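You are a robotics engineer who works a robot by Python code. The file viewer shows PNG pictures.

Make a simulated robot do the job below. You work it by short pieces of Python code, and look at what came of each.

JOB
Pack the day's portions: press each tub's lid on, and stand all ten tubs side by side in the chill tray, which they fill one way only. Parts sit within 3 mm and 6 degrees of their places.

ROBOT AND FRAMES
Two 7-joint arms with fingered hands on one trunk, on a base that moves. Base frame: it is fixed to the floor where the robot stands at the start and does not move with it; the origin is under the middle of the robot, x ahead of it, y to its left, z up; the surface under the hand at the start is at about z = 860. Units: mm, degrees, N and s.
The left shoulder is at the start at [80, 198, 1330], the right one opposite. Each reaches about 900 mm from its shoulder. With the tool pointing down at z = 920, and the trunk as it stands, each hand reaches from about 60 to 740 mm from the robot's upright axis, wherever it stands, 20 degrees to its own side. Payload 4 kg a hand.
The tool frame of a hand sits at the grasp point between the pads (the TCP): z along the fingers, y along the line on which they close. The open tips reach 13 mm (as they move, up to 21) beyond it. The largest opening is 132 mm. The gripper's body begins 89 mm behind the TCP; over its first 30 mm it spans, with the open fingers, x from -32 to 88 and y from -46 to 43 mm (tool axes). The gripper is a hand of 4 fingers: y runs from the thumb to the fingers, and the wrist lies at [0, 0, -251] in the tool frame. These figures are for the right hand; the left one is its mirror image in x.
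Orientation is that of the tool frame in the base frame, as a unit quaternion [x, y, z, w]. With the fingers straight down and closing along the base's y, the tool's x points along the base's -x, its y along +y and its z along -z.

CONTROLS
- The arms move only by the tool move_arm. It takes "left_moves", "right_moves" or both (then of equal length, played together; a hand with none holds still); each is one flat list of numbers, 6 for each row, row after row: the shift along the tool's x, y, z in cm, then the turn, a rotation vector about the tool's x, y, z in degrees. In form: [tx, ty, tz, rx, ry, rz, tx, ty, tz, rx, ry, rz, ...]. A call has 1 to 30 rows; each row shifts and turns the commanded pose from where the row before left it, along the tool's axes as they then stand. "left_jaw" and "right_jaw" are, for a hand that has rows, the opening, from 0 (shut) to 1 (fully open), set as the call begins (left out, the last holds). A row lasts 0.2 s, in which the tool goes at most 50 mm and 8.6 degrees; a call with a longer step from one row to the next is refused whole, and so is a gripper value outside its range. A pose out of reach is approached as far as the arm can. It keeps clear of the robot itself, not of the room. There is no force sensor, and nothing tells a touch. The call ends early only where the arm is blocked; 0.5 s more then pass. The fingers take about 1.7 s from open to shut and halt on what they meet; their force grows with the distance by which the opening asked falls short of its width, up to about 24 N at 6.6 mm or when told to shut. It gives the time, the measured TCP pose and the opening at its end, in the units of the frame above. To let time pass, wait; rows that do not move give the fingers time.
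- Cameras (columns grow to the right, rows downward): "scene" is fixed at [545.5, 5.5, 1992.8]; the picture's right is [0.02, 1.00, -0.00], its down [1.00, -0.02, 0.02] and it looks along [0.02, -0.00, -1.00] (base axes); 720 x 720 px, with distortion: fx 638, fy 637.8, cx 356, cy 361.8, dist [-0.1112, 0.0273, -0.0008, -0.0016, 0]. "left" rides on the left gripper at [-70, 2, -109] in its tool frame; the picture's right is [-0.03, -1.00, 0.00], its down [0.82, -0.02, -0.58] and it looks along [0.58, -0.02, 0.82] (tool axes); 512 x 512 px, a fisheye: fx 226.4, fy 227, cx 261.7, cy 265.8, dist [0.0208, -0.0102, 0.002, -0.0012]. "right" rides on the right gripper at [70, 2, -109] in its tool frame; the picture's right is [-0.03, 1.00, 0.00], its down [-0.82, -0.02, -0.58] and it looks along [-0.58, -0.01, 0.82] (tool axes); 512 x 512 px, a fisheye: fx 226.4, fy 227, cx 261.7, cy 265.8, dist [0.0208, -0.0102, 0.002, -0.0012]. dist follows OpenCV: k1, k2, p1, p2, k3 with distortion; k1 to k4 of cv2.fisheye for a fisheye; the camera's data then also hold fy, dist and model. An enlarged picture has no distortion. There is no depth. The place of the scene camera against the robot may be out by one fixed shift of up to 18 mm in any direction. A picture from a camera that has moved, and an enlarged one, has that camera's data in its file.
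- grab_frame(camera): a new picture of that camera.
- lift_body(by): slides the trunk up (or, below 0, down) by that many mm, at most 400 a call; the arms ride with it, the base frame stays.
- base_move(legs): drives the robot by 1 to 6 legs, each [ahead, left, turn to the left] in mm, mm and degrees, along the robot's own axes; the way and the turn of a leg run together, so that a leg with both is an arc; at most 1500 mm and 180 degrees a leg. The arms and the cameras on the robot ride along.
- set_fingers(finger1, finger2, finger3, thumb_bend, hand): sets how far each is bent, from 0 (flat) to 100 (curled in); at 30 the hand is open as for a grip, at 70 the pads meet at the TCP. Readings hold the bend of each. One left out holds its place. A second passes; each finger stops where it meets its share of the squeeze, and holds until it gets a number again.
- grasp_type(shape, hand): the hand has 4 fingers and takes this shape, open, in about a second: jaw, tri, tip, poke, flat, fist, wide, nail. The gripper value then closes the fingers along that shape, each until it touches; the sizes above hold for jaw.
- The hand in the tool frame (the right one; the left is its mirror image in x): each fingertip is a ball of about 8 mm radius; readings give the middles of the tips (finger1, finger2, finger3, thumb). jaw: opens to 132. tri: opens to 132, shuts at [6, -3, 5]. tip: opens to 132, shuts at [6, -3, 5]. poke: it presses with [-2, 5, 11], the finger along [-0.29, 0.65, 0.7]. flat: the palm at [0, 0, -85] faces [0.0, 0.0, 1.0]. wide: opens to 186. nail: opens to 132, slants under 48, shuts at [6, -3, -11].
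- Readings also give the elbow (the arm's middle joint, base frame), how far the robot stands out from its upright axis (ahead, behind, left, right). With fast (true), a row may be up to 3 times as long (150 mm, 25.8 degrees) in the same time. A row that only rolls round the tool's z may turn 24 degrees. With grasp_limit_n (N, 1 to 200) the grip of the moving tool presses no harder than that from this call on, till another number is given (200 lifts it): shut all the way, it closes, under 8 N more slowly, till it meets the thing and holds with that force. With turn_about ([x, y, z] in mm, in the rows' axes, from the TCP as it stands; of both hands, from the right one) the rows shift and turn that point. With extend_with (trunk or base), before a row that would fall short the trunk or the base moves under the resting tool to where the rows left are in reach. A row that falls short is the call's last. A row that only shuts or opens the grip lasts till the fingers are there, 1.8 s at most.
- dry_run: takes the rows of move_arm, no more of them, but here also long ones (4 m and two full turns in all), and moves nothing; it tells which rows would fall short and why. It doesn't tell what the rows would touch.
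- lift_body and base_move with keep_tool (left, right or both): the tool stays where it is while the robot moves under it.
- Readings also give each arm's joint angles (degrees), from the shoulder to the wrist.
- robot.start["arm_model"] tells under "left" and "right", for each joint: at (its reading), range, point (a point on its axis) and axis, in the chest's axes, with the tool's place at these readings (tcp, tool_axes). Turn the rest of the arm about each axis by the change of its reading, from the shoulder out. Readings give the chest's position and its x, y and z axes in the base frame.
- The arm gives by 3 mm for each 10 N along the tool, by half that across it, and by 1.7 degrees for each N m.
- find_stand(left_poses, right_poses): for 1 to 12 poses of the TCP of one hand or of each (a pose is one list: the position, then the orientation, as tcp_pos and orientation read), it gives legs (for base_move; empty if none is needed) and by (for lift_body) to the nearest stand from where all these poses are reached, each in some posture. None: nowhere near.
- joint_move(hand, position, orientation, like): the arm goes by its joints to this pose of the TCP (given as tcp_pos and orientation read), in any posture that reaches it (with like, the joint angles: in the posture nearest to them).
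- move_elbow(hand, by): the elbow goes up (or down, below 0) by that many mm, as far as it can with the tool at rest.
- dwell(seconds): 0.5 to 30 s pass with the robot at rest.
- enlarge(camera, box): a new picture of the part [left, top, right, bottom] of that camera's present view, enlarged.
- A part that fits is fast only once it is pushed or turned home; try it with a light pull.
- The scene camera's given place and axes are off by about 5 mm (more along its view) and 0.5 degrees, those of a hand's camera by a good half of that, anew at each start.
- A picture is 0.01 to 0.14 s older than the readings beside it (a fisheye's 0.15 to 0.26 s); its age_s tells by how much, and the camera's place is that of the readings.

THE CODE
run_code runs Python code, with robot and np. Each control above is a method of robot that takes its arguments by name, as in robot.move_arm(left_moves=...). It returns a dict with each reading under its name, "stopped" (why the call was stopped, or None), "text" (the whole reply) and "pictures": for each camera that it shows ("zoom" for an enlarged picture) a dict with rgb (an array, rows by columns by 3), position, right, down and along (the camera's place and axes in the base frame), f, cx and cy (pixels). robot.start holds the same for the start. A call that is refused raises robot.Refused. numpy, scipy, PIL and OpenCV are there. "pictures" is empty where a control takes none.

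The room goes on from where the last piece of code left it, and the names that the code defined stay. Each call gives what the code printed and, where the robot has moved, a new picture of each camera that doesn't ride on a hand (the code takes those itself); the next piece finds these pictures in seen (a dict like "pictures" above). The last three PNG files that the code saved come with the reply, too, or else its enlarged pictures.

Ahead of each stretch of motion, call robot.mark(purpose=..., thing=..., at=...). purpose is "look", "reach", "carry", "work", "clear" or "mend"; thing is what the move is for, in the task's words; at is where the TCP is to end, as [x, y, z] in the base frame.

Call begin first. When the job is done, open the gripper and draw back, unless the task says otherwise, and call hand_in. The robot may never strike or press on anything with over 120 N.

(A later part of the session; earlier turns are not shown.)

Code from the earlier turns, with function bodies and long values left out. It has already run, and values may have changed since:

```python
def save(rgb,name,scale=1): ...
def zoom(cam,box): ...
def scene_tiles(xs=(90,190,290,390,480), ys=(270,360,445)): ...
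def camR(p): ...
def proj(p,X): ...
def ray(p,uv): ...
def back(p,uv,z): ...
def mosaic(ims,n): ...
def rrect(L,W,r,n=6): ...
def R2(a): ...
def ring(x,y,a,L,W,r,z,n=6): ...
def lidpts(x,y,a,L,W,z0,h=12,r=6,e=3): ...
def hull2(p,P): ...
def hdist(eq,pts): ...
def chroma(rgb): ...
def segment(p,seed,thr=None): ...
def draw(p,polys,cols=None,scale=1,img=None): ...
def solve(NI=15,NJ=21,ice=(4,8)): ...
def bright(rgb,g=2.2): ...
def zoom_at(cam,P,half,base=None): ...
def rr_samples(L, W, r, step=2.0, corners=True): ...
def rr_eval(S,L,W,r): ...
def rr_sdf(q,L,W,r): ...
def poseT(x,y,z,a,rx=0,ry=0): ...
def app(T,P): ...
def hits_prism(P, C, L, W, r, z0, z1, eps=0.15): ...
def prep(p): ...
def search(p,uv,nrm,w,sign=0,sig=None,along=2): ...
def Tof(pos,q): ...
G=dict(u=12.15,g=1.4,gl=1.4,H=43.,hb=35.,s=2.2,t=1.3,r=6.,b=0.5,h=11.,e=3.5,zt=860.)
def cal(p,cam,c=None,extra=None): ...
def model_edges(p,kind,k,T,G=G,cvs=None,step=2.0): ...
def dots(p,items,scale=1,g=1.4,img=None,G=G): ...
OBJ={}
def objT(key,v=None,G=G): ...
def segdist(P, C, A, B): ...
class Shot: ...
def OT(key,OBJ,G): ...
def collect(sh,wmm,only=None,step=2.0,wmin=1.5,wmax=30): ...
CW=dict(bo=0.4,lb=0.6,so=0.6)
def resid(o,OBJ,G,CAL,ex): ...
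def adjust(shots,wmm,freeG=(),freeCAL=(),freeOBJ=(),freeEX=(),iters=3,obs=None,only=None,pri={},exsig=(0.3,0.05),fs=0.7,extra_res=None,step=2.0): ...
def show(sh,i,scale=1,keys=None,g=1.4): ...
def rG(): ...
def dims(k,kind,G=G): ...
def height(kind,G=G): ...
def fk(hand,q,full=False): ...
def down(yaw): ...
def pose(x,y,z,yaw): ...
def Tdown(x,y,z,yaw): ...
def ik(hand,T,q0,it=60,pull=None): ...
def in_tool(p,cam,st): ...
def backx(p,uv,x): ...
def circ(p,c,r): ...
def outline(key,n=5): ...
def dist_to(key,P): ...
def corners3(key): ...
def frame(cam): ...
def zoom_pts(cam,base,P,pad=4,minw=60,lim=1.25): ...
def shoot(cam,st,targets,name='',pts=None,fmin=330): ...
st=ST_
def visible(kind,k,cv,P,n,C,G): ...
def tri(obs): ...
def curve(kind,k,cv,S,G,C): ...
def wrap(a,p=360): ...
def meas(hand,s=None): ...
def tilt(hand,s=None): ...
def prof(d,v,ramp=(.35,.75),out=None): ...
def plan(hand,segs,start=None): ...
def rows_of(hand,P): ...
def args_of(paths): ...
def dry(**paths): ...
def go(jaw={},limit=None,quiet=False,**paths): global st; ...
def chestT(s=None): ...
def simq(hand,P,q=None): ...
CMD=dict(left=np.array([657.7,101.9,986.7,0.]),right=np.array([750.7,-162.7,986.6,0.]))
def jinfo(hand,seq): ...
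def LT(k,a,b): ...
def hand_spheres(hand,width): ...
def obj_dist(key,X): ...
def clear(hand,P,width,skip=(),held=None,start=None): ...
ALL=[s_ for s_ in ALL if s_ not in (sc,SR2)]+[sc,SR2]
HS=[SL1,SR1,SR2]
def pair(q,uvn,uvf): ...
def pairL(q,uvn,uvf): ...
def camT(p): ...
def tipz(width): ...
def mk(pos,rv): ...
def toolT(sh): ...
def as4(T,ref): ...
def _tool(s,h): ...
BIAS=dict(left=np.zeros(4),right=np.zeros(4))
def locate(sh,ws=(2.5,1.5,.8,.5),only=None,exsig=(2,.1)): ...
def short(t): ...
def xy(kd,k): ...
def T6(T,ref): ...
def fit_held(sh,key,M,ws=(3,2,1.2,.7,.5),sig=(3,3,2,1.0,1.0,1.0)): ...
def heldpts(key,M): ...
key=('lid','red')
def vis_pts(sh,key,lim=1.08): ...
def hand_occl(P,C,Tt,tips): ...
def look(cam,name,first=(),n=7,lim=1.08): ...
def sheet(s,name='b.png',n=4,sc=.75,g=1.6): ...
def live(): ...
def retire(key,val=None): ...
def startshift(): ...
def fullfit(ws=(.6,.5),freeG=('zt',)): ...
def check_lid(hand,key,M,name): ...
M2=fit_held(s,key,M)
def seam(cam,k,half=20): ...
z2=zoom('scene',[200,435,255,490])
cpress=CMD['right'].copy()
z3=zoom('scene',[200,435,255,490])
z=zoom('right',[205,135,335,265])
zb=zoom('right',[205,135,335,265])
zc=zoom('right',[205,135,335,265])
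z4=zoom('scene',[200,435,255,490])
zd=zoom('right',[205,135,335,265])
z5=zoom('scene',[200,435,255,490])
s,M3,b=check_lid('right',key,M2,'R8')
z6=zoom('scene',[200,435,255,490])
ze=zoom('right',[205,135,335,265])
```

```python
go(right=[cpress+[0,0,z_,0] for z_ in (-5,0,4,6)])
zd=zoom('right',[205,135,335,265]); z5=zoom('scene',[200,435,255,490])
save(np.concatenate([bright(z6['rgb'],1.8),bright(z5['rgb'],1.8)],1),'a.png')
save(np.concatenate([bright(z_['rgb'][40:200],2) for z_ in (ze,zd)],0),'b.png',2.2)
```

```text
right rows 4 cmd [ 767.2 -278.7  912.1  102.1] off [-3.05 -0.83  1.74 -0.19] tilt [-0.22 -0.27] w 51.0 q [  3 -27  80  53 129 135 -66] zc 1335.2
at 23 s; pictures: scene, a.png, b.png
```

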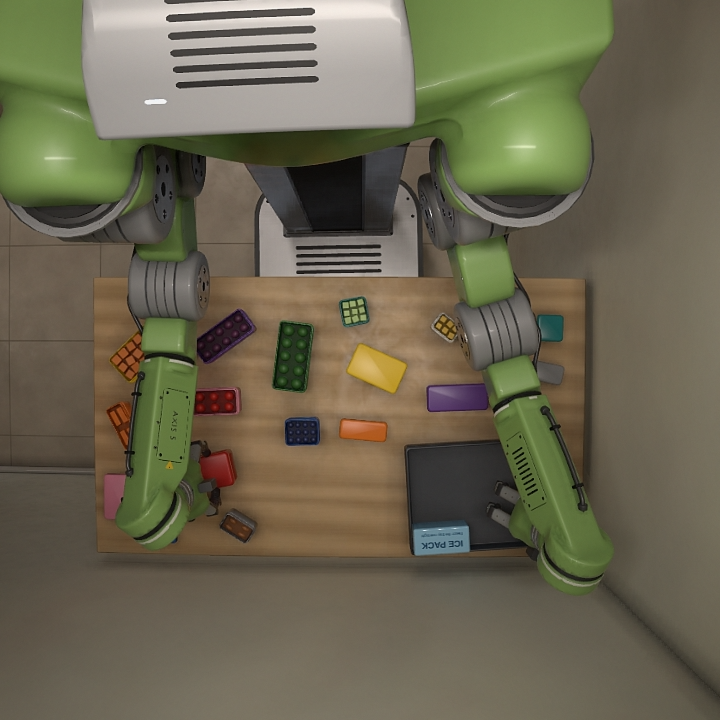

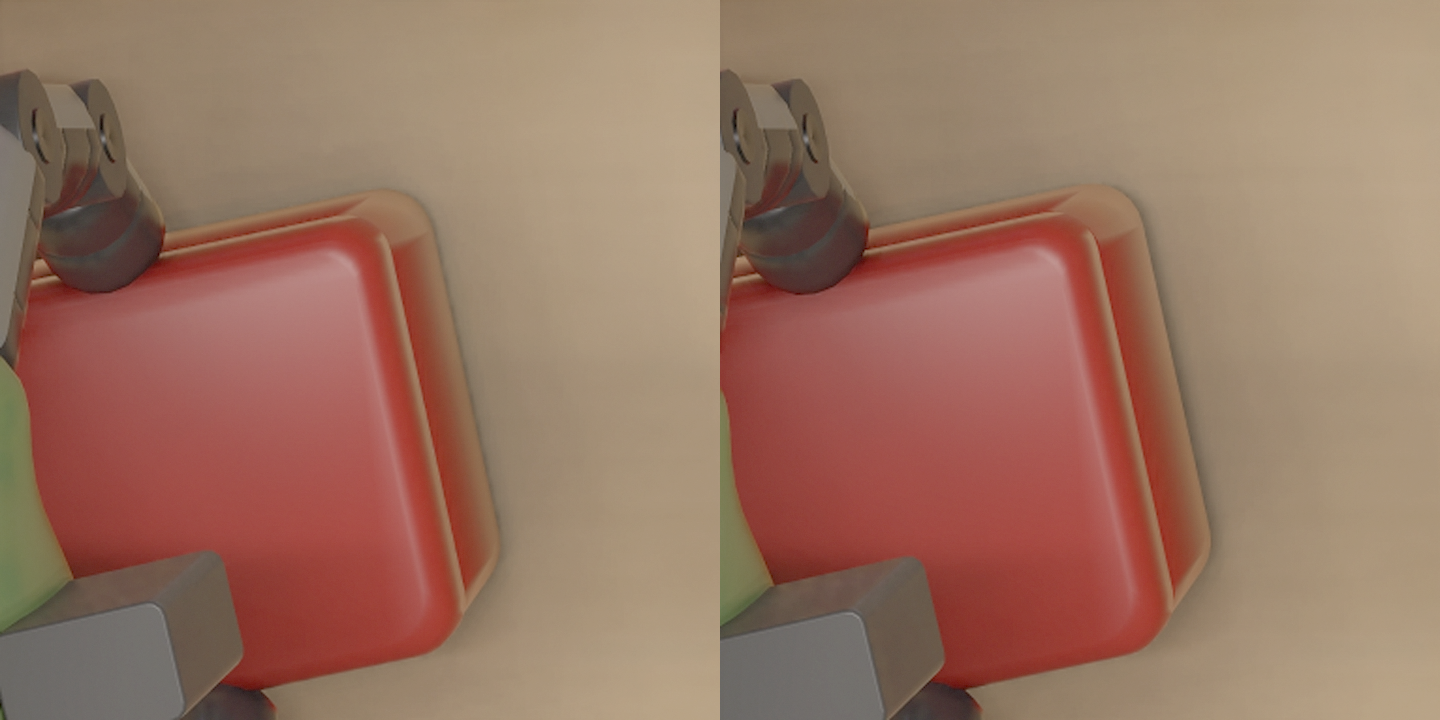

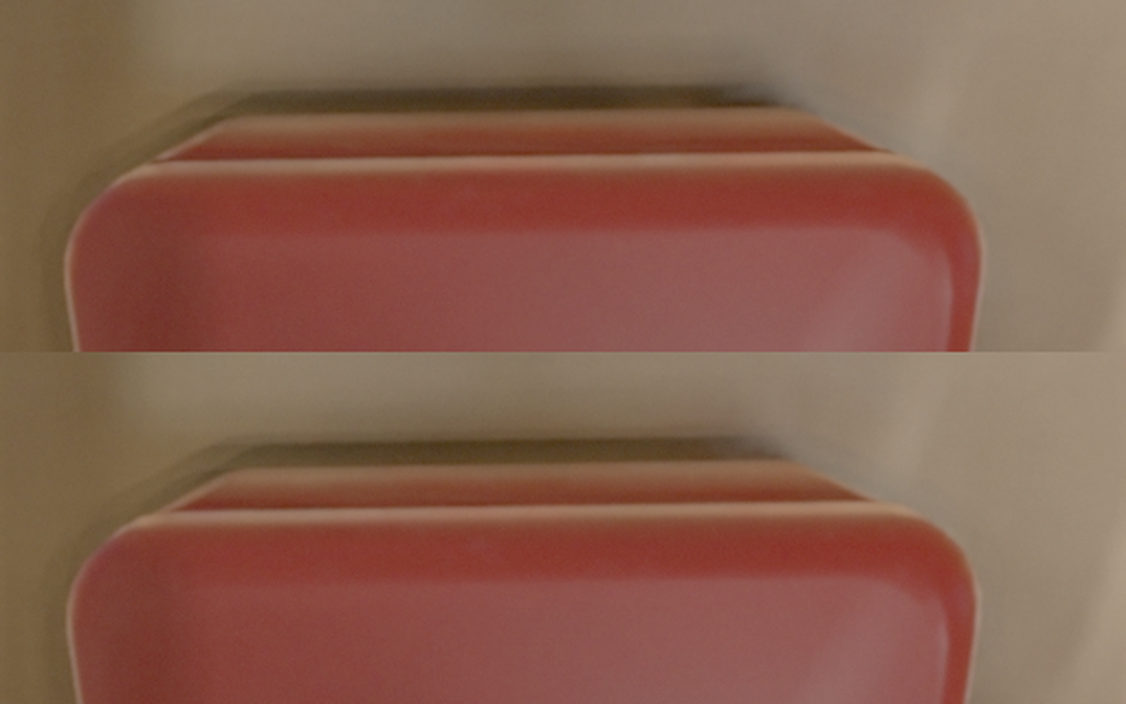

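```python
lib12=r'''
ZG=13.7     # TCP height over the table for a lid
def Wof(k,ax=1): return dims(k,'lid')[ax]
def travel(hand,tg,zup=945,v=42,lead=0,vdown=14,via=None,slow=(.25,.6)):
    """up, across, down; tg is in the map, the bias is taken off"""
    tg=np.array(tg,float)-BIAS[hand]; c=CMD[hand]; segs=[lead] if lead else []
    up=max(zup,tg[2]); ov=0
    if up-c[2]>1: segs.append(((None,None,up,None),20,0,(.35,.75))); ov=2
    elif c[2]-up>1: up=c[2]
    for w in (via or []):
        segs.append(((w[0],w[1],None,w[2]),v,ov)); ov=2
    segs.append(((tg[0],tg[1],None,tg[3]),v,ov))
    if up-tg[2]>.1: segs.append(((None,None,tg[2],None),vdown,2,(.4,.8),slow))
    return plan(hand,segs)
def to_full(k,v):
    retire(('tub',k)); OBJ.pop(('tub',k)); OBJ.pop(('lid',k)); OBJ['full',k]=np.array(v[:3],float)
def reach_lid(hand,k,yaw,ax=1,gap=14,width0=None,run=True,other={},**kw):
    v=OBJ['lid',k]; yaw=yaw+wrap(v[2]+90*(1-ax)-yaw,180); W=min(Wof(k,ax)+gap,132)
    P=travel(hand,[v[0],v[1],G['zt']+ZG,yaw],**kw)
    cl=clear(hand,P,W); d=short(dry(**{hand:P},**other)); print(len(P),'rows',cl,d)
    if not run or 'every row' not in d: return None
    robot.mark(purpose='reach',thing=k+' lid',at=[v[0],v[1],G['zt']+ZG])
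    go(**{hand:P},**other,jaw={hand:W})
    return see_lid(hand,k)
def see_lid(hand,k):
    key=('lid',k); s=look(hand,'at_'+k,[key],n=5); b=locate(s,ws=(4,2.5,1.5,.8,.5)); BIAS[hand]=b
    M=np.linalg.inv(toolT(s))@OT(key,OBJ,G); print('lid in tool',M[:3,3].round(2),'yaw',round(wrap(OBJ[key][2]-as4(toolT(s),0)[3],90),2))
    ALL.append(s); HS.append(s); return s
'''
exec(lib12)
robot.mark(purpose='carry',thing='red tub',at=[765,-280,907])
go(right=[cpress+[0,0,z_,0] for z_ in (3,1,0)],quiet=True)
OBJ[key]=np.array([763.8,-280.,101.1]); to_full('red',OBJ[key]); HOLD={}
BIAS['right']=np.array([-2.2,-0.1,1.0,-0.1])
v=OBJ['lid','blue']; print(v)
P=travel('right',[v[0],v[1],G['zt']+ZG,-0.4],lead=1,zup=940); print(P.round(0)); print(clear('right',P,[61,73]),short(dry(right=P)))
```

```text
[ 866.79 -361.66  179.51]
[[ 767. -279.  906.  102.]
 [ 767. -279.  911.  102.]
 [ 767. -279.  923.  102.]
 [ 770. -281.  935.   99.]
 [ 776. -286.  940.   93.]
 [ 785. -293.  940.   84.]
 [ 793. -300.  940.   76.]
 [ 801. -307.  940.   68.]
 [ 810. -313.  940.   59.]
 [ 818. -320.  940.   51.]
 [ 826. -327.  940.   43.]
 [ 835. -334.  940.   34.]
 [ 843. -340.  940.   26.]
 [ 851. -347.  940.   17.]
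 [ 860. -354.  940.    9.]
 [ 866. -359.  935.    3.]
 [ 869. -362.  924.   -0.]
 [ 869. -362.  910.   -0.]
 [ 869. -362.  897.   -0.]
 [ 869. -362.  883.   -0.]
 [ 869. -362.  875.   -0.]
 [ 869. -362.  872.   -0.]]
{'red_full': -2.7, 'blue_lid': 6.9, 'pink_lid': 7.0, 'front': 14.4} every row is in reach
at 23 s; pictures: scene
```

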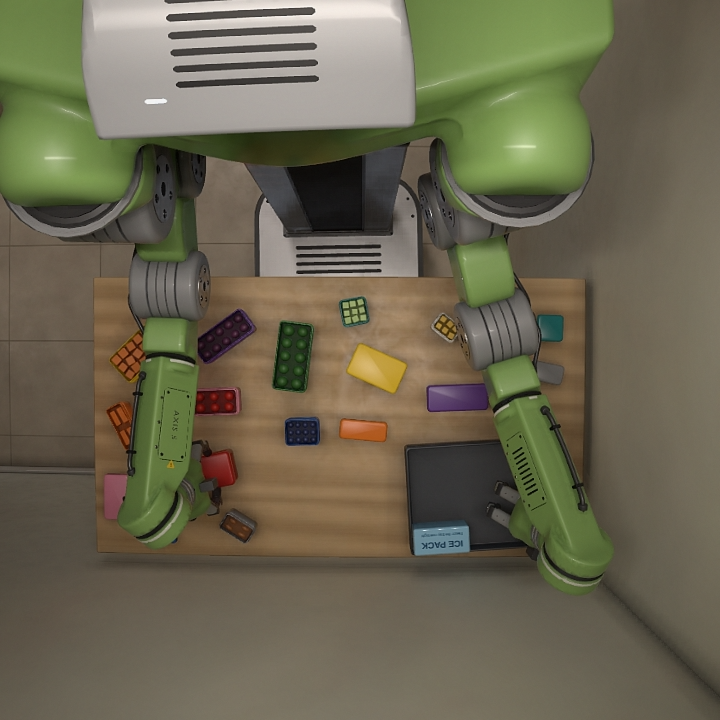

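```python
Sn=cal(seen['scene'],'scene')
ext=[back(Sn,[(150,548)],z)[0] for z in (1130,1160,1190)]; print(ext, CMD['right'])
assert ext[0][0]-765<62
s=reach_lid('right','blue',0,gap=21,lead=1,zup=940)
sheet(s)
```

```text
[array([ 821.94, -296.47, 1130.  ]), array([ 812.44, -286.1 , 1160.  ]), array([ 802.94, -275.72, 1190.  ])] [ 767.15 -278.67  906.06  102.12]
23 rows {'red_full': 0.7, 'pink_lid': 8.8, 'blue_lid': 10.3, 'front': 14.4} every row is in reach
right rows 23 cmd [ 869.  -361.6  871.9   -0.4] off [-0.89 -0.94  2.32 -0.07] tilt [-0.23  0.12] w 68.4 q [ 12  14  35  55 132 131  31] zc 1335.1
locate at_blue n 133 med 0.32 extra [ 2.31 -0.34  0.7  -0.    0.03  0.01] bias [-0.43 -1.4   2.9  -0.09] tilt [-0.17  0.14]
lid in tool [ 1.74  1.25 15.61] yaw -0.01
at 29 s; pictures: scene, b.png
```

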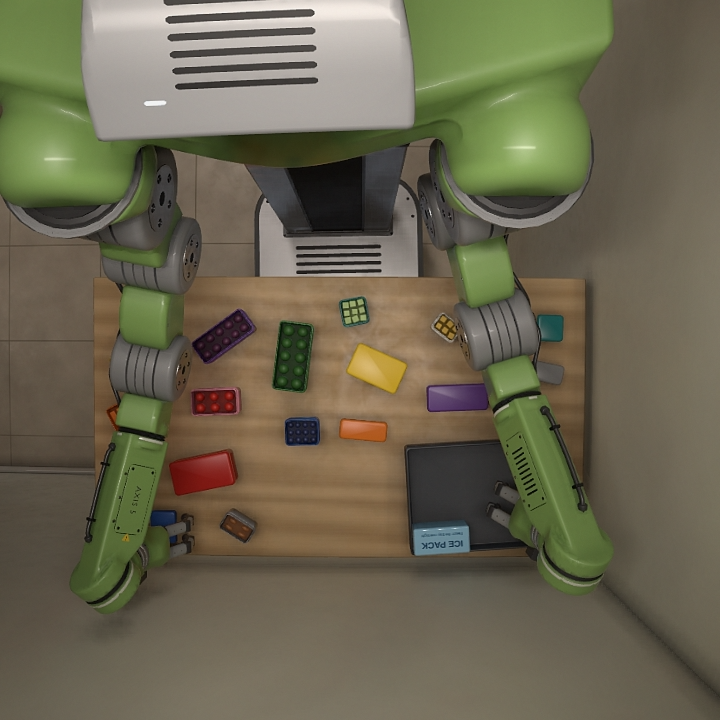

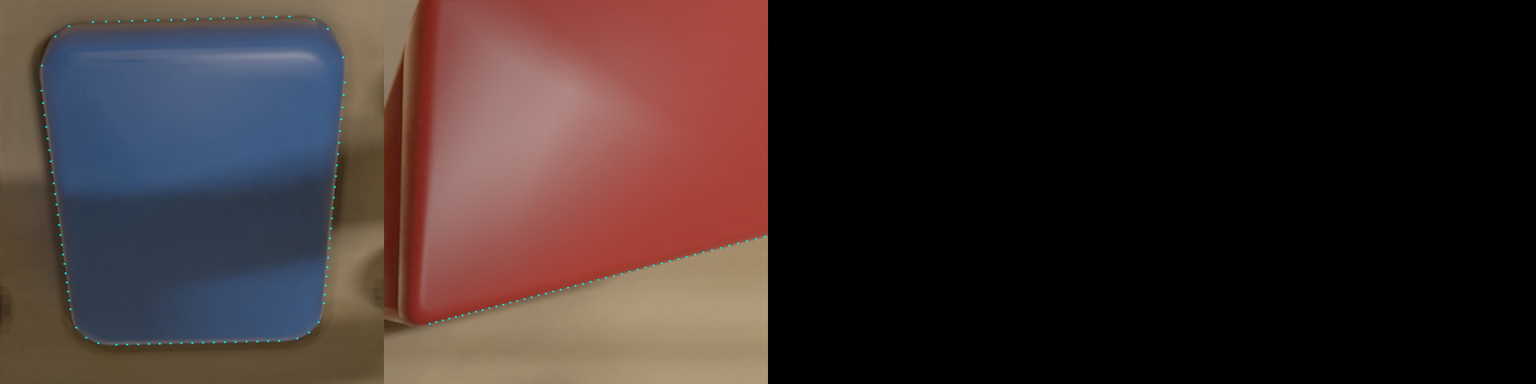

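```python
lib13=r'''
ZG=15.3
def grip_lid(hand,k,s,rows=3,dz=None):
    key=('lid',k); T=toolT(s); me=as4(T,CMD[hand][3]); v=OBJ[key]
    d=np.array([v[0]-me[0],v[1]-me[1],0 if dz is None else dz,wrap(v[2]-me[3],90)])
    if np.abs(d[:2]).max()>4: print('too far off',d); return None
    go(**{hand:[CMD[hand]+d]*rows},jaw={hand:0})
    if dz: BIAS[hand][2]-=dz
    T=Tdown(*(me+d*[1,1,0,1])); M=np.linalg.inv(T)@OT(key,OBJ,G); retire(key); HOLD[hand]=(key,M); OBJ[key]=T6(T@M,v[2])
    return M
def carry_lid(hand,k,yaw,run=True,other={},**kw):
    key,M=HOLD[hand]; t=OBJ['tub',k]
    rel=np.degrees(np.arctan2(*(Tdown(0,0,0,0)@M)[[1,0],0]))   # the lid's angle at tool yaw 0
    yaw=yaw+wrap(t[2]-rel-yaw,90 if k=='teal' else 180); off=(Tdown(0,0,0,yaw)@M)[:3,3]
    tg=[t[0]-off[0],t[1]-off[1],G['zt']+G['H']+10-off[2],yaw]
    P=travel(hand,tg,vdown=10,slow=(.5,),**kw)
    cl=clear(hand,P,st[hand+'_gripper_width'],skip=[key],held=heldpts(key,M)); d=short(dry(**{hand:P},**other)); print(len(P),'rows',cl,d)
    if not run or 'every row' not in d: return None
    robot.mark(purpose='carry',thing=k+' lid',at=[tg[0],tg[1],tg[2]-19])
    go(**{hand:P},**other)
    return see_hover(hand,k)
def see_hover(hand,k):
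    key,M=HOLD[hand]; tk=('tub',k); t=OBJ[tk]
    OBJ[key]=T6(Tdown(*(CMD[hand]+BIAS[hand]))@M,t[2]); s=look(hand,'over_'+k,[key,tk],n=6)
    b=locate(s,ws=(4,2.5,1.5,.8,.5),only=[x for x in live() if x!=key]); BIAS[hand]=b
    M=fit_held(s,key,M); HOLD[hand]=(key,M); s.skip.add(key); ALL.append(s); HS.append(s)
    o=OBJ[key]; print('to go',np.array([t[0]-o[0],t[1]-o[1],G['zt']+G['hb']-o[3],wrap(t[2]-o[2],90)]).round(2))
    return s
'''
exec(lib13)
M=grip_lid('right','blue',s,dz=1.3)
s=carry_lid('right','blue',91)
sheet(s); save(s.base['rgb'],'a.png',1.5)
```

```text
right rows 3 cmd [ 867.2 -360.3  873.2   -0.4] off [-2.51 -1.75  0.72  0.06] tilt [-0.23  0.12] w 44.8 q [ 12  13  36  55 132 131  30] zc 1335.0
19 rows {'blue_tub': 8.4, 'front': 16.2, 'pink_lid': 20.1, 'red_full': 27.5} every row is in reach
right rows 19 cmd [ 695.1 -105.2  924.6   90.8] off [-2.96  0.11  1.04 -0.1 ] tilt [-0.08  0.08] w 41.2 q [-26 -34  77  68 123 144 -32] zc 1339.0
locate over_blue n 1213 med 0.52 extra [ 0.35  0.57  3.24 -0.09  0.01  0.05] bias [-2.55  0.91  4.16  0.02] tilt [-0.06  0.06]
held ('lid', 'blue') n 90 med 0.31 in tool [-0.86  0.92 14.85] rot [ 0.17 -1.64  0.74] world [ 691.56 -103.44  -89.9   913.86    1.7    -0.1 ] sd [0.07 0.18 0.42 0.32 0.44 0.54]
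to go [  3.07  -3.17 -22.15   0.64]
at 34 s; pictures: scene, b.png, a.png
```

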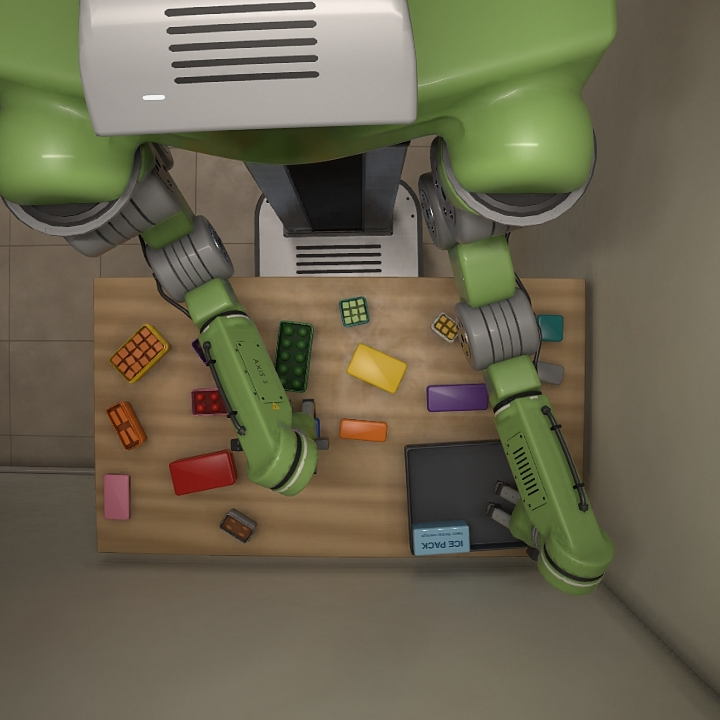

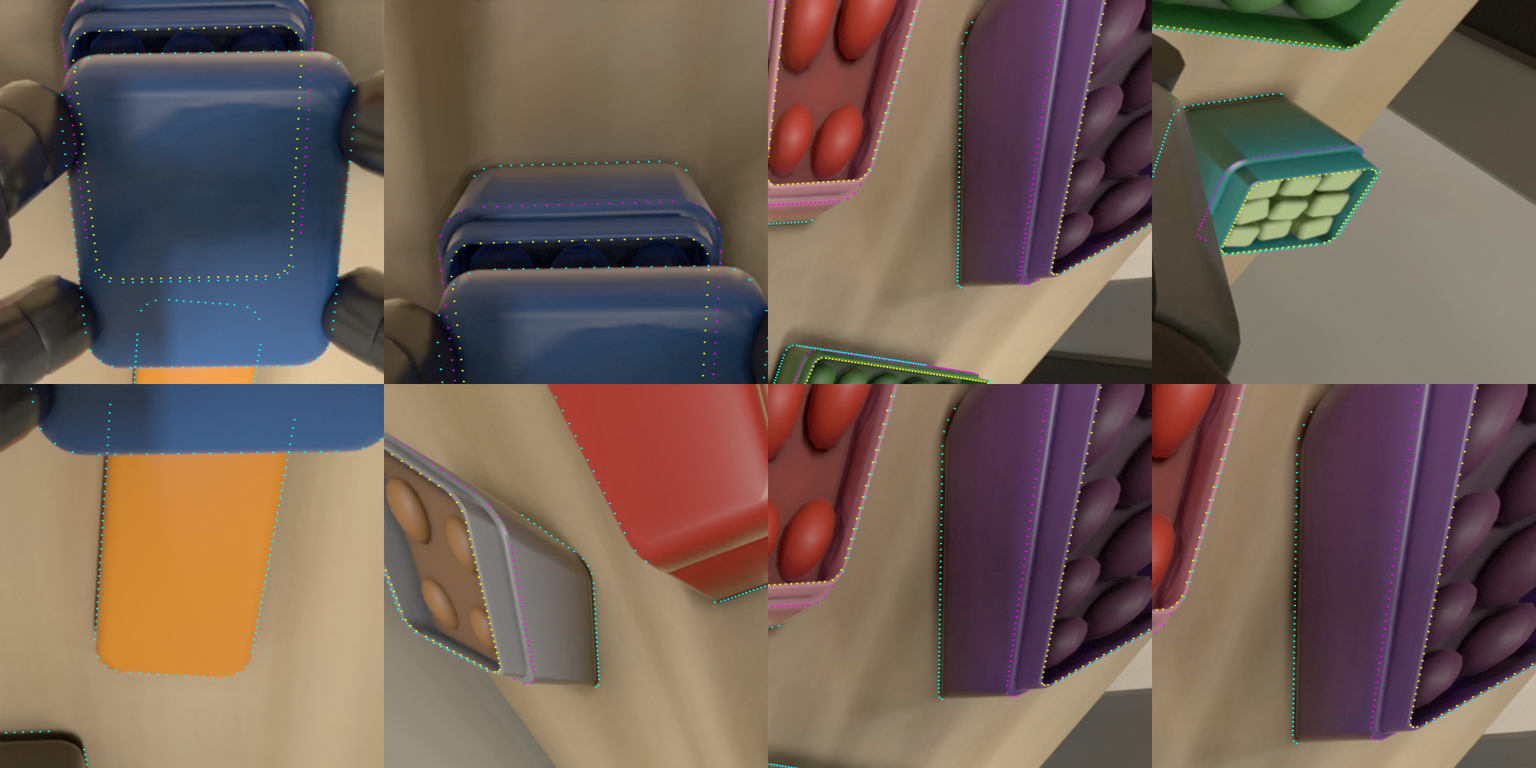

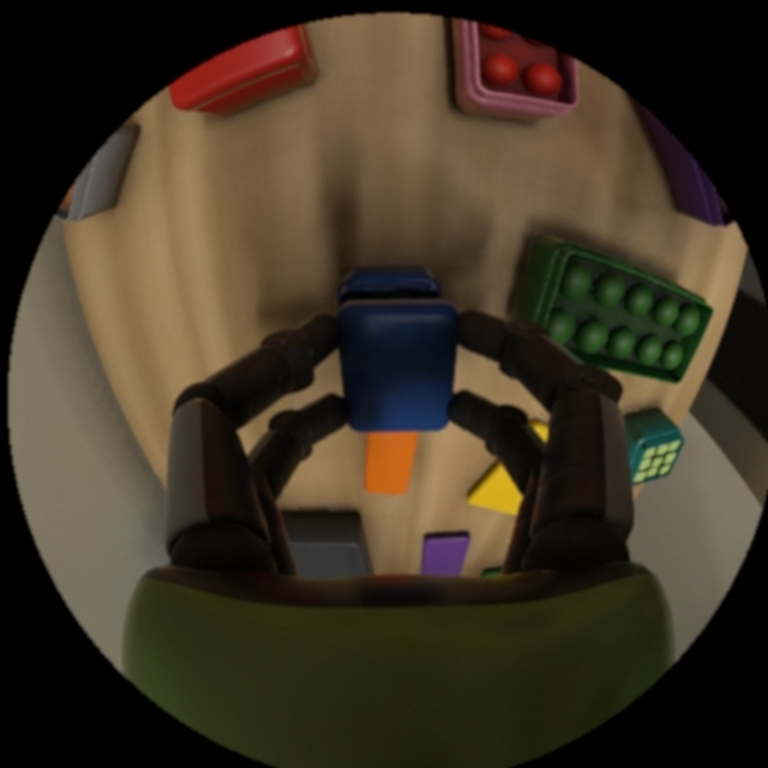

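```python
e0=s.extra.copy(); key=('lid','blue')
for only in ([('tub','blue')],[('tub','pink'),('tub','green')],[('tub','purple'),('tub','teal'),('tub','grey')],[('lid','orange'),('tub','pink'),('full','red')]):
    s.extra[:]=e0; print(only); locate(s,ws=(1.5,.8,.5),only=only)
s.extra[:]=e0
print(s.base['position'],[p['position'] for p in s.pics[-1:]], frame('right')['position'], s.base['age_s'])
print(robot.dry_run(right_moves=[0,0,0,0,0,0])['text'], CMD['right'])
z=zoom('right',[210,165,325,290]); s.pics.append(z); save(show(s,-1,2,g=2),'a.png')
```

```text
[('tub', 'blue')]
locate over_blue n 95 med 0.57 extra [ 0.28  0.43  2.54  0.01 -0.    0.  ] bias [-2.54  0.96  3.57 -0.03] tilt [-0.05  0.15]
[('tub', 'pink'), ('tub', 'green')]
locate over_blue n 436 med 0.29 extra [0.29 0.35 2.95 0.01 0.04 0.06] bias [-2.67  0.88  3.99  0.02] tilt [-0.08  0.16]
[('tub', 'purple'), ('tub', 'teal'), ('tub', 'grey')]
locate over_blue n 607 med 0.51 extra [ 0.    0.7   3.36 -0.07 -0.04  0.02] bias [-2.76  1.08  4.29 -0.02] tilt [-0.01  0.08]
[('lid', 'orange'), ('tub', 'pink'), ('full', 'red')]
locate over_blue n 270 med 0.33 extra [ 0.18  0.11  2.79  0.06  0.02 -0.01] bias [-2.66  0.73  3.88 -0.05] tilt [-0.06  0.2 ]
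[ 691.3 -175.2 1034.7] [array([ 691.3, -175.2, 1034.7])] [ 691.3 -175.2 1034.7] 0.194
every row is in reach
right fingertips at the last pose, as now bent (base frame): [[664.0, -124.0, 920.0], [663.0, -88.0, 920.0], [720.0, -87.0, 921.0], [720.0, -123.0, 920.0]] [ 695.06 -105.21  924.56   90.83]
at 34 s; pictures: scene, a.png
```

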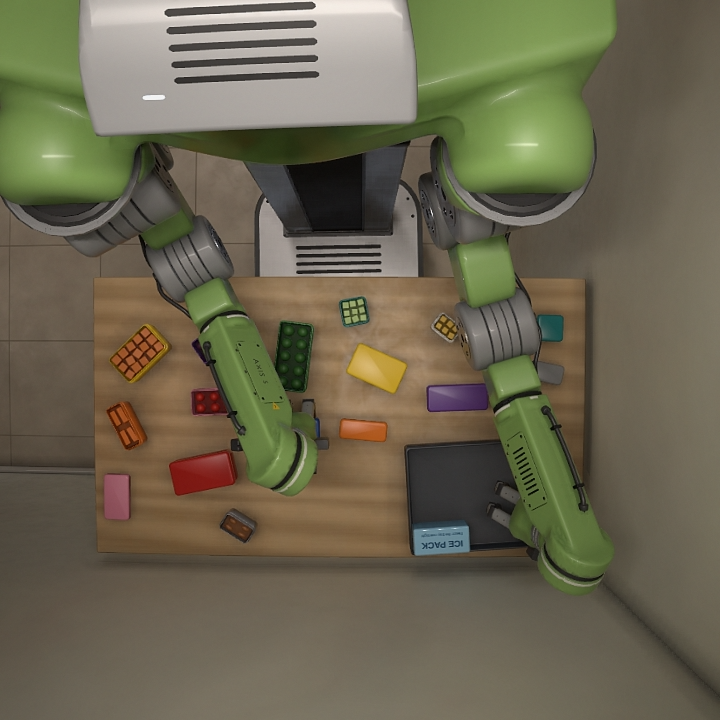

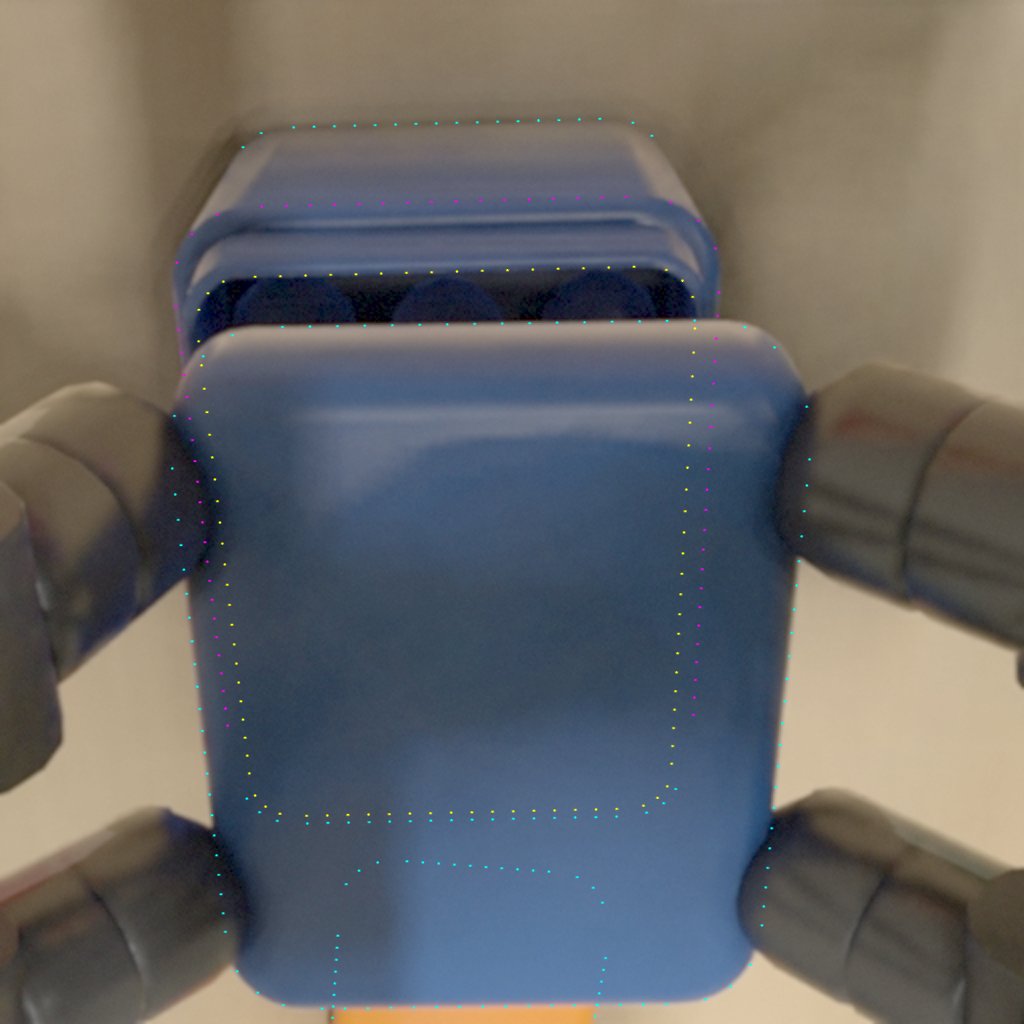

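```python
lib14=r'''
ZG=15.0
def press_lid(hand,k,over=11,unload=True):
    key,M=HOLD[hand]; t=OBJ['tub',k]; o=OBJ[key]
    d=np.array([t[0]-o[0],t[1]-o[1],G['zt']+G['hb']+1.0-o[3],wrap(t[2]-o[2],90)]); c0=CMD[hand].copy(); home=c0+d; up=-d[2]
    assert up>13 and np.abs(d[:2]).max()<9, d
    P=[c0+d*[.65,.65,0,.65]+[0,0,-(up-10)*.25,0],home+[0,0,10+(up-10)*.35,0]]+[home+[0,0,z,0] for z in (10,7.5,5,2.5,0,-3,-6,-9,-over,-over,-over)]
    if unload: P+=[home+[0,0,z,0] for z in (-7,-3,-.5)]
    robot.mark(purpose='work',thing=k+' lid',at=list(home[:3]+BIAS[hand][:3]))
    go(**{hand:P})
    OBJ[key]=T6(Tdown(*(home+BIAS[hand]))@M,o[2]); s=look(hand,'on_'+k,[key,('tub',k)],n=5)
    b=locate(s,ws=(3,2,1.2,.7,.5),only=[x for x in live() if x not in(key,('tub',k))]); M2=fit_held(s,key,M,sig=(3,3,2,3,2,1)); o=OBJ[key]
    print('lid - tub',np.array([o[0]-t[0],o[1]-t[1],o[3]-G['zt']-G['hb'],wrap(o[2]-t[2],90)]).round(2),'hand',(b-BIAS[hand]).round(2),'slip',round(M[2,3]-M2[2,3],2))
    HOLD[hand]=(key,M2); return s
def closeup(s,name='a.png',box=(190,140,345,295)):
    z=zoom(s.cam,box); save(bright(z['rgb'],1.9),name,1.6)
'''
exec(lib14)
s=press_lid('right','blue'); closeup(s); sheet(s)
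```

```text
right rows 16 cmd [ 698.1 -108.4  902.9   91.5] off [-1.92 -0.21  4.19 -0.17] tilt [-0.08  0.08] w 41.8 q [-25 -32  72  69 126 141 -30] zc 1339.5
locate on_blue n 493 med 0.44 extra [ 0.46 -1.32  0.54 -0.05  0.05 -0.09] bias [-1.98  1.03  3.45 -0.17] tilt [-0.07  0.17]
held ('lid', 'blue') n 89 med 0.31 in tool [-1.06  1.29 14.09] rot [ 0.05 -2.06  0.86] world [ 694.82 -106.29  -89.56  892.26    2.23    0.05] sd [0.07 0.19 0.41 0.34 0.47 0.58]
lid - tub [ 0.19  0.33  0.55 -0.3 ] hand [ 0.57  0.12 -0.71 -0.18] slip 0.76
at 38 s; pictures: scene, a.png, b.png
```

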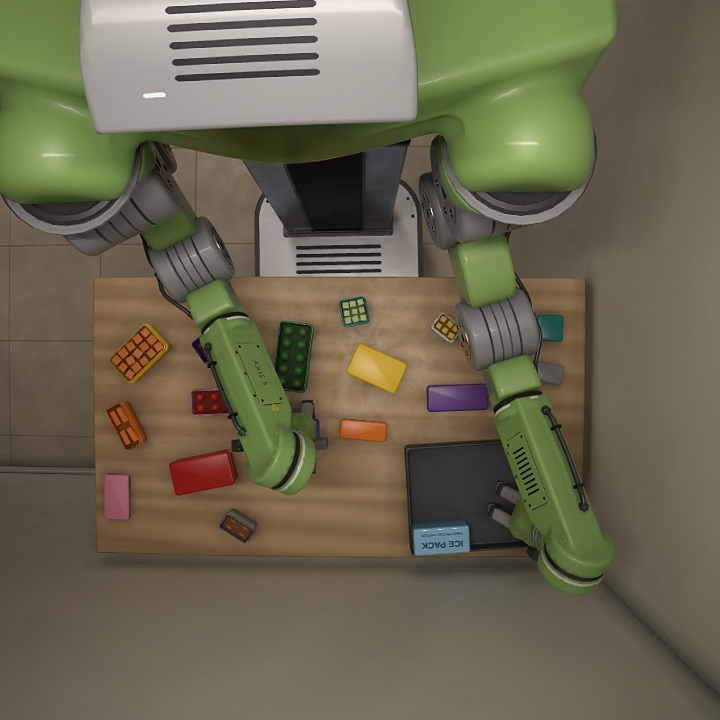

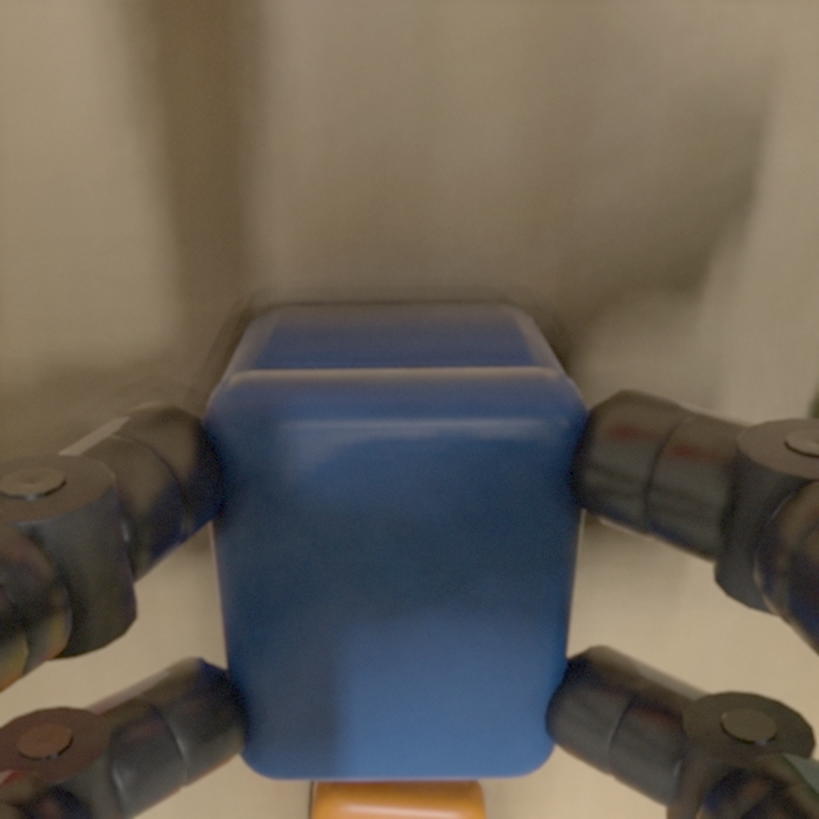

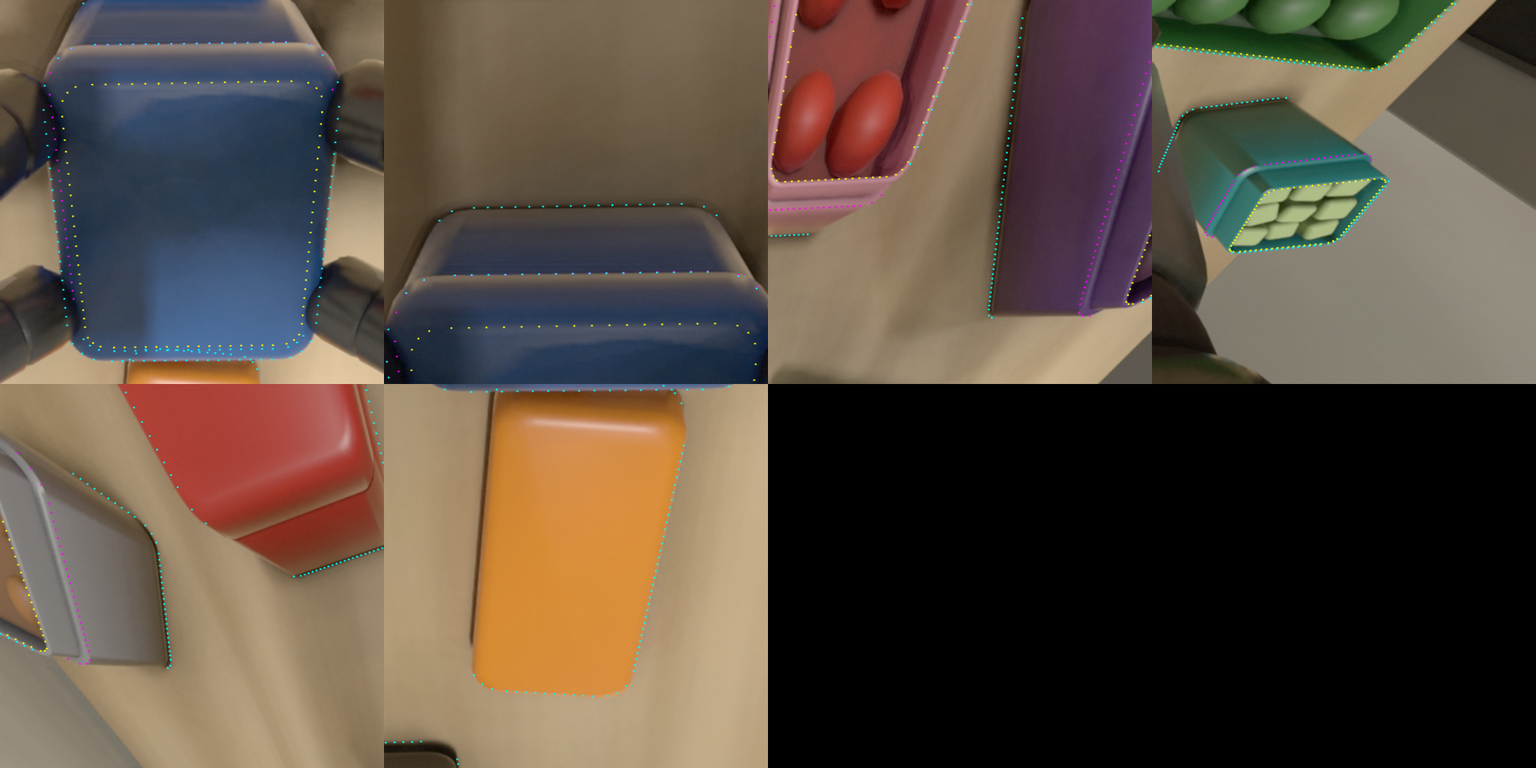

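```python
def pull(hand,box=(205,150,335,280),up=5):
    za=zoom(hand,box); c=CMD[hand].copy()
    go(**{hand:[c+[0,0,up*.6,0],c+[0,0,up,0]]},quiet=True); zb=zoom(hand,box)
    save(np.concatenate([bright(z_['rgb'][:330],2) for z_ in (za,zb)],1),'a.png',1.5); return c
c=pull('right')
```

```text
at 38 s; pictures: scene, a.png
```

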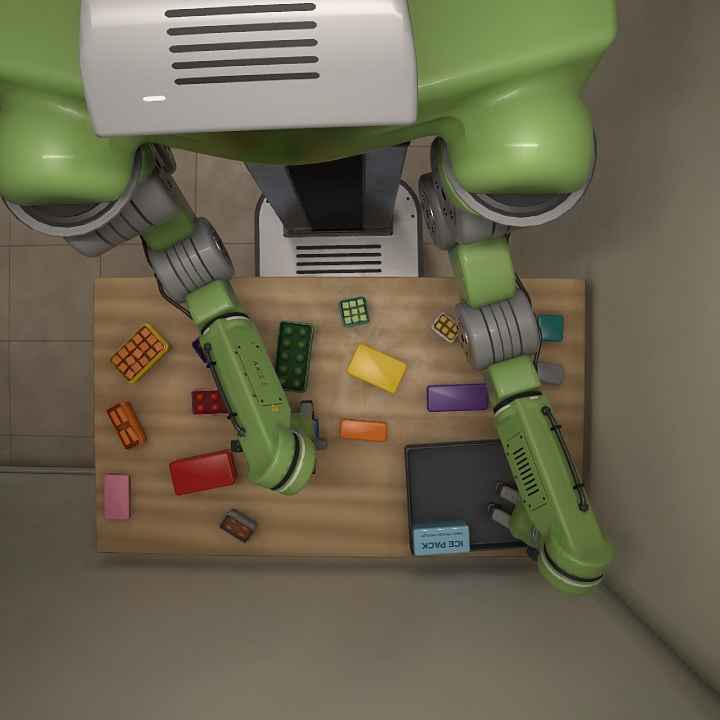

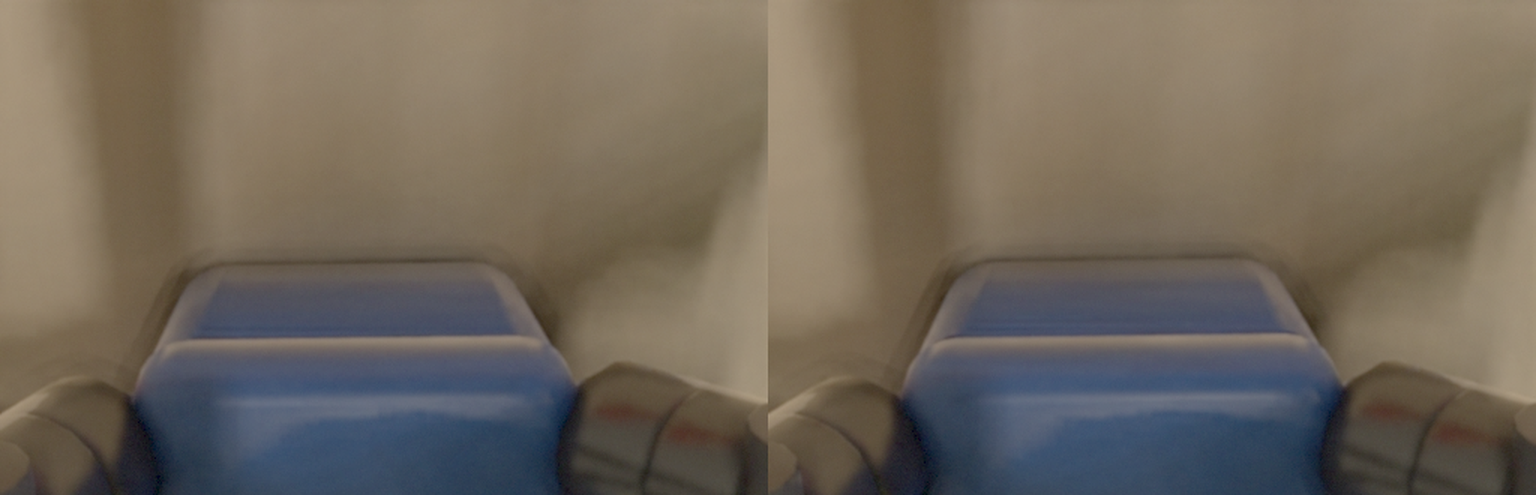

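```python
lib15=r'''
def reach_lid(hand,k,yaw,ax=1,W=None,run=True,other={},**kw):
    v=OBJ['lid',k]; yaw=yaw+wrap(v[2]+90*(1-ax)-yaw,90 if k=='teal' else 180); W=W or min(Wof(k,ax)+14,132)
    P=travel(hand,[v[0],v[1],G['zt']+ZG+14,yaw],slow=(.5,),**kw)
    cl=clear(hand,np.r_[P,P[-1:]-[0,0,14,0]]+BIAS[hand],W,start=CMD[hand]+BIAS[hand]); d=short(dry(**{hand:P},**other)); print(len(P),'rows',cl,d)
    if not run or 'every row' not in d or min(cl.values())<1.5: return None
    robot.mark(purpose='reach',thing=k+' lid',at=[v[0],v[1],G['zt']+ZG])
    go(**{hand:P},**other,jaw={hand:W})
    return see_lid(hand,k)
def see_lid(hand,k):
    key=('lid',k); s=look(hand,'at_'+k,[key],n=5); b=locate(s,ws=(5,3,1.5,.8,.5)); BIAS[hand]=b
    v0=OBJ[key].copy(); r=adjust([s],1.,freeOBJ=[key],only=[key]); s.ok=r['n']>40 and r['med']<.8 and np.abs(OBJ[key]-v0).max()<1.5
    print('lid check n',r['n'],'med',round(r['med'],2),'moved',(OBJ[key]-v0).round(2),'ok',s.ok); OBJ[key]=v0
    M=np.linalg.inv(toolT(s))@OT(key,OBJ,G); print('lid in tool',M[:3,3].round(2),'yaw',round(wrap(OBJ[key][2]-as4(toolT(s),0)[3],90),2))
    ALL.append(s); HS.append(s); return s
def grip_lid(hand,k,s):
    key=('lid',k); T=toolT(s); me=as4(T,CMD[hand][3]); v=OBJ[key]
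    d=np.array([v[0]-me[0],v[1]-me[1],G['zt']+ZG-me[2],wrap(v[2]-me[3],90)]); c=CMD[hand].copy()
    assert s.ok and np.abs(d[:2]).max()<8,d
    go(**{hand:[c+d*[.8,.8,.3,.8],c+d*[1,1,.7,1],c+d*[1,1,.92,1],c+d]},quiet=True)
    go(**{hand:[CMD[hand]]},jaw={hand:0})
    T=Tdown(*(me+d)); M=np.linalg.inv(T)@OT(key,OBJ,G); M[1,3]+=1.0; retire(key); HOLD[hand]=(key,M); OBJ[key]=T6(T@M,v[2])
    return M
def done_lid(hand,k):
    to_full(k,OBJ['lid',k]); HOLD.pop(hand)
'''
exec(lib15)
go(right=[c+[0,0,2,0],c+[0,0,-.3,0]],quiet=True); done_lid('right','blue')
s=reach_lid('right','orange',84,W=56,lead=1,zup=938)
sheet(s)
```

```text
12 rows {'blue_full': 3.6, 'orange_lid': 10.5, 'green_tub': 23.2, 'yellow_lid': 26.0} every row is in reach
right rows 12 cmd [699.5  -2.9 884.   84. ] off [-1.48 -0.05  1.58  0.21] tilt [-0.41 -0.06] w 56.1 q [-39 -13  57  64 128 138  -8] zc 1339.5
locate at_orange n 581 med 0.78 extra [ 0.96 -0.57  0.27 -0.1   0.01  0.09] bias [-2.18  1.28  1.44  0.27] tilt [-0.32 -0.13]
lid check n 100 med 0.74 moved [-0.16  0.09 -0.05] ok True
lid in tool [ 0.33  0.19 26.28] yaw -0.26
at 43 s; pictures: scene, b.png
```

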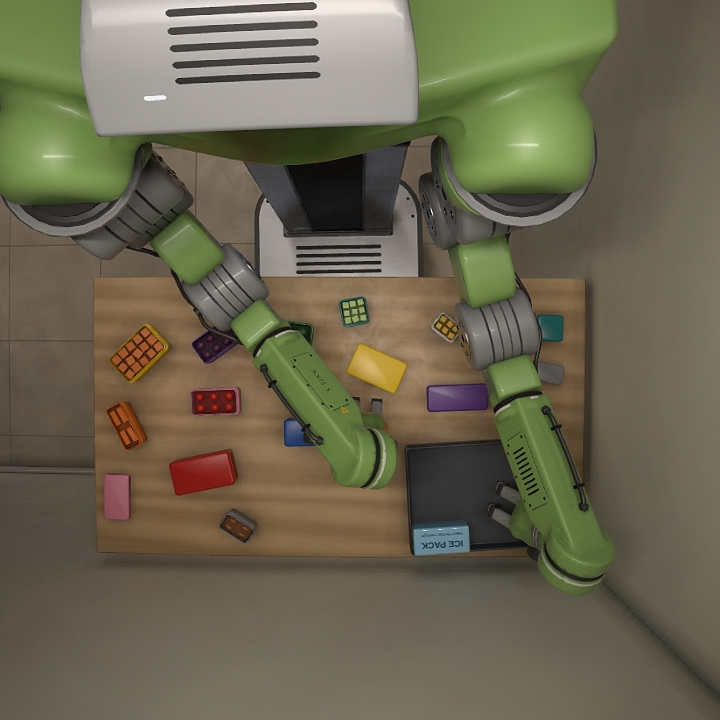

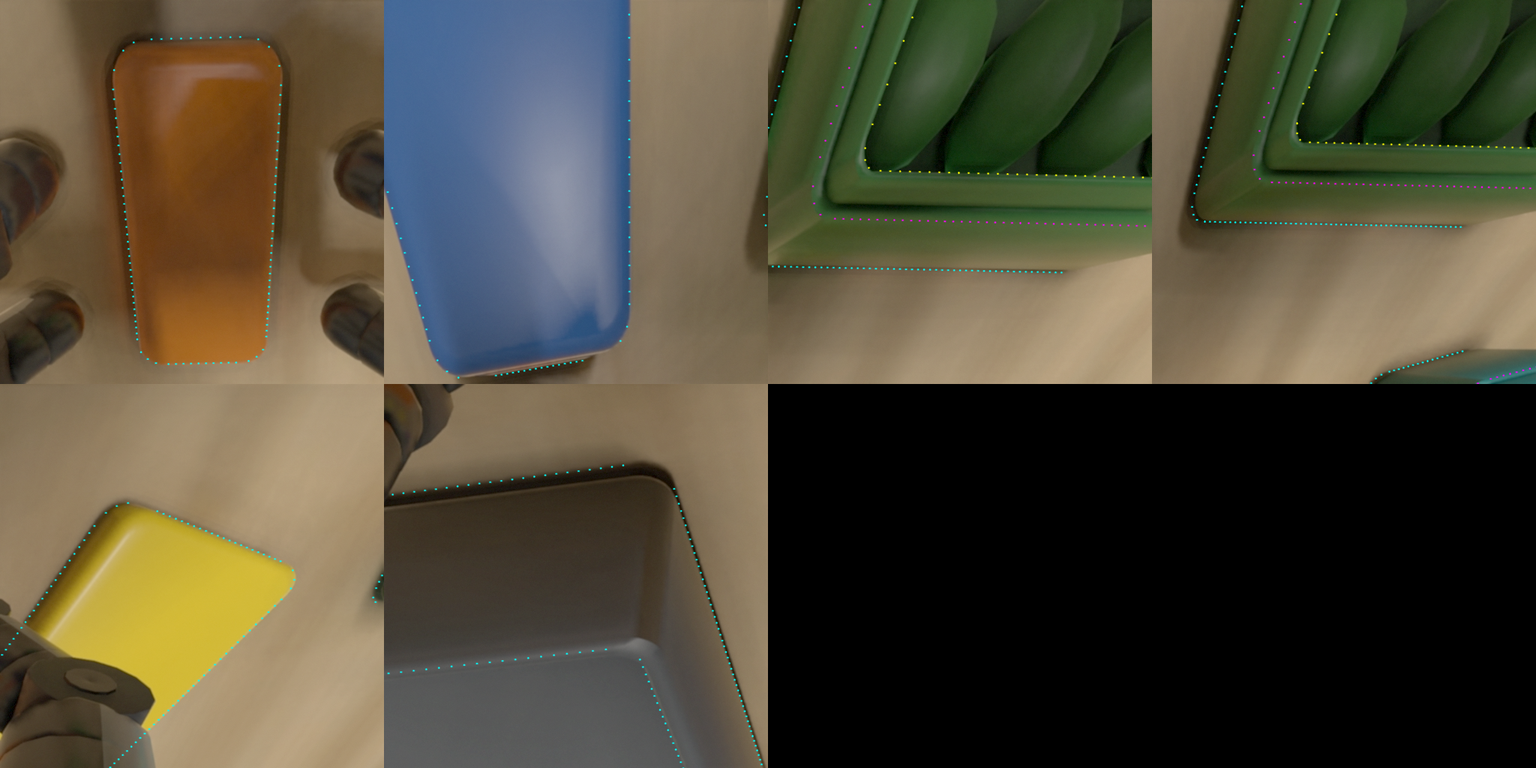

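```python
CW.update(tb=0.15,tf=0.4,bo=0.3,lb=0.4)
M=grip_lid('right','orange',s)
s=carry_lid('right','orange',26)
sheet(s); closeup(s)
```

```text
right rows 1 cmd [699.1  -3.2 872.7  83.7] off [-1.61 -0.58  2.45 -0.02] tilt [-0.17 -0.15] w 30.3 q [-39 -13  55  65 129 136  -6] zc 1339.5
18 rows {'orange_tub': 8.6, 'blue_full': 25.1, 'red_full': 28.1, 'pink_tub': 29.4} right hand would fall short: row 13 (row 13: the arm would meet the robot's body; short by 41.0 mm and 6.0 degrees; another posture of the arm reaches the last pose; with extend_with the robot looks for a place from which the rows are in reach)
Traceback (most recent call last):
  File "code53", line 5, in <module>
    sheet(s); closeup(s)
    ~~~~~^^^
AttributeError: 'NoneType' object has no attribute 'pics'
at 46 s; pictures: scene
```

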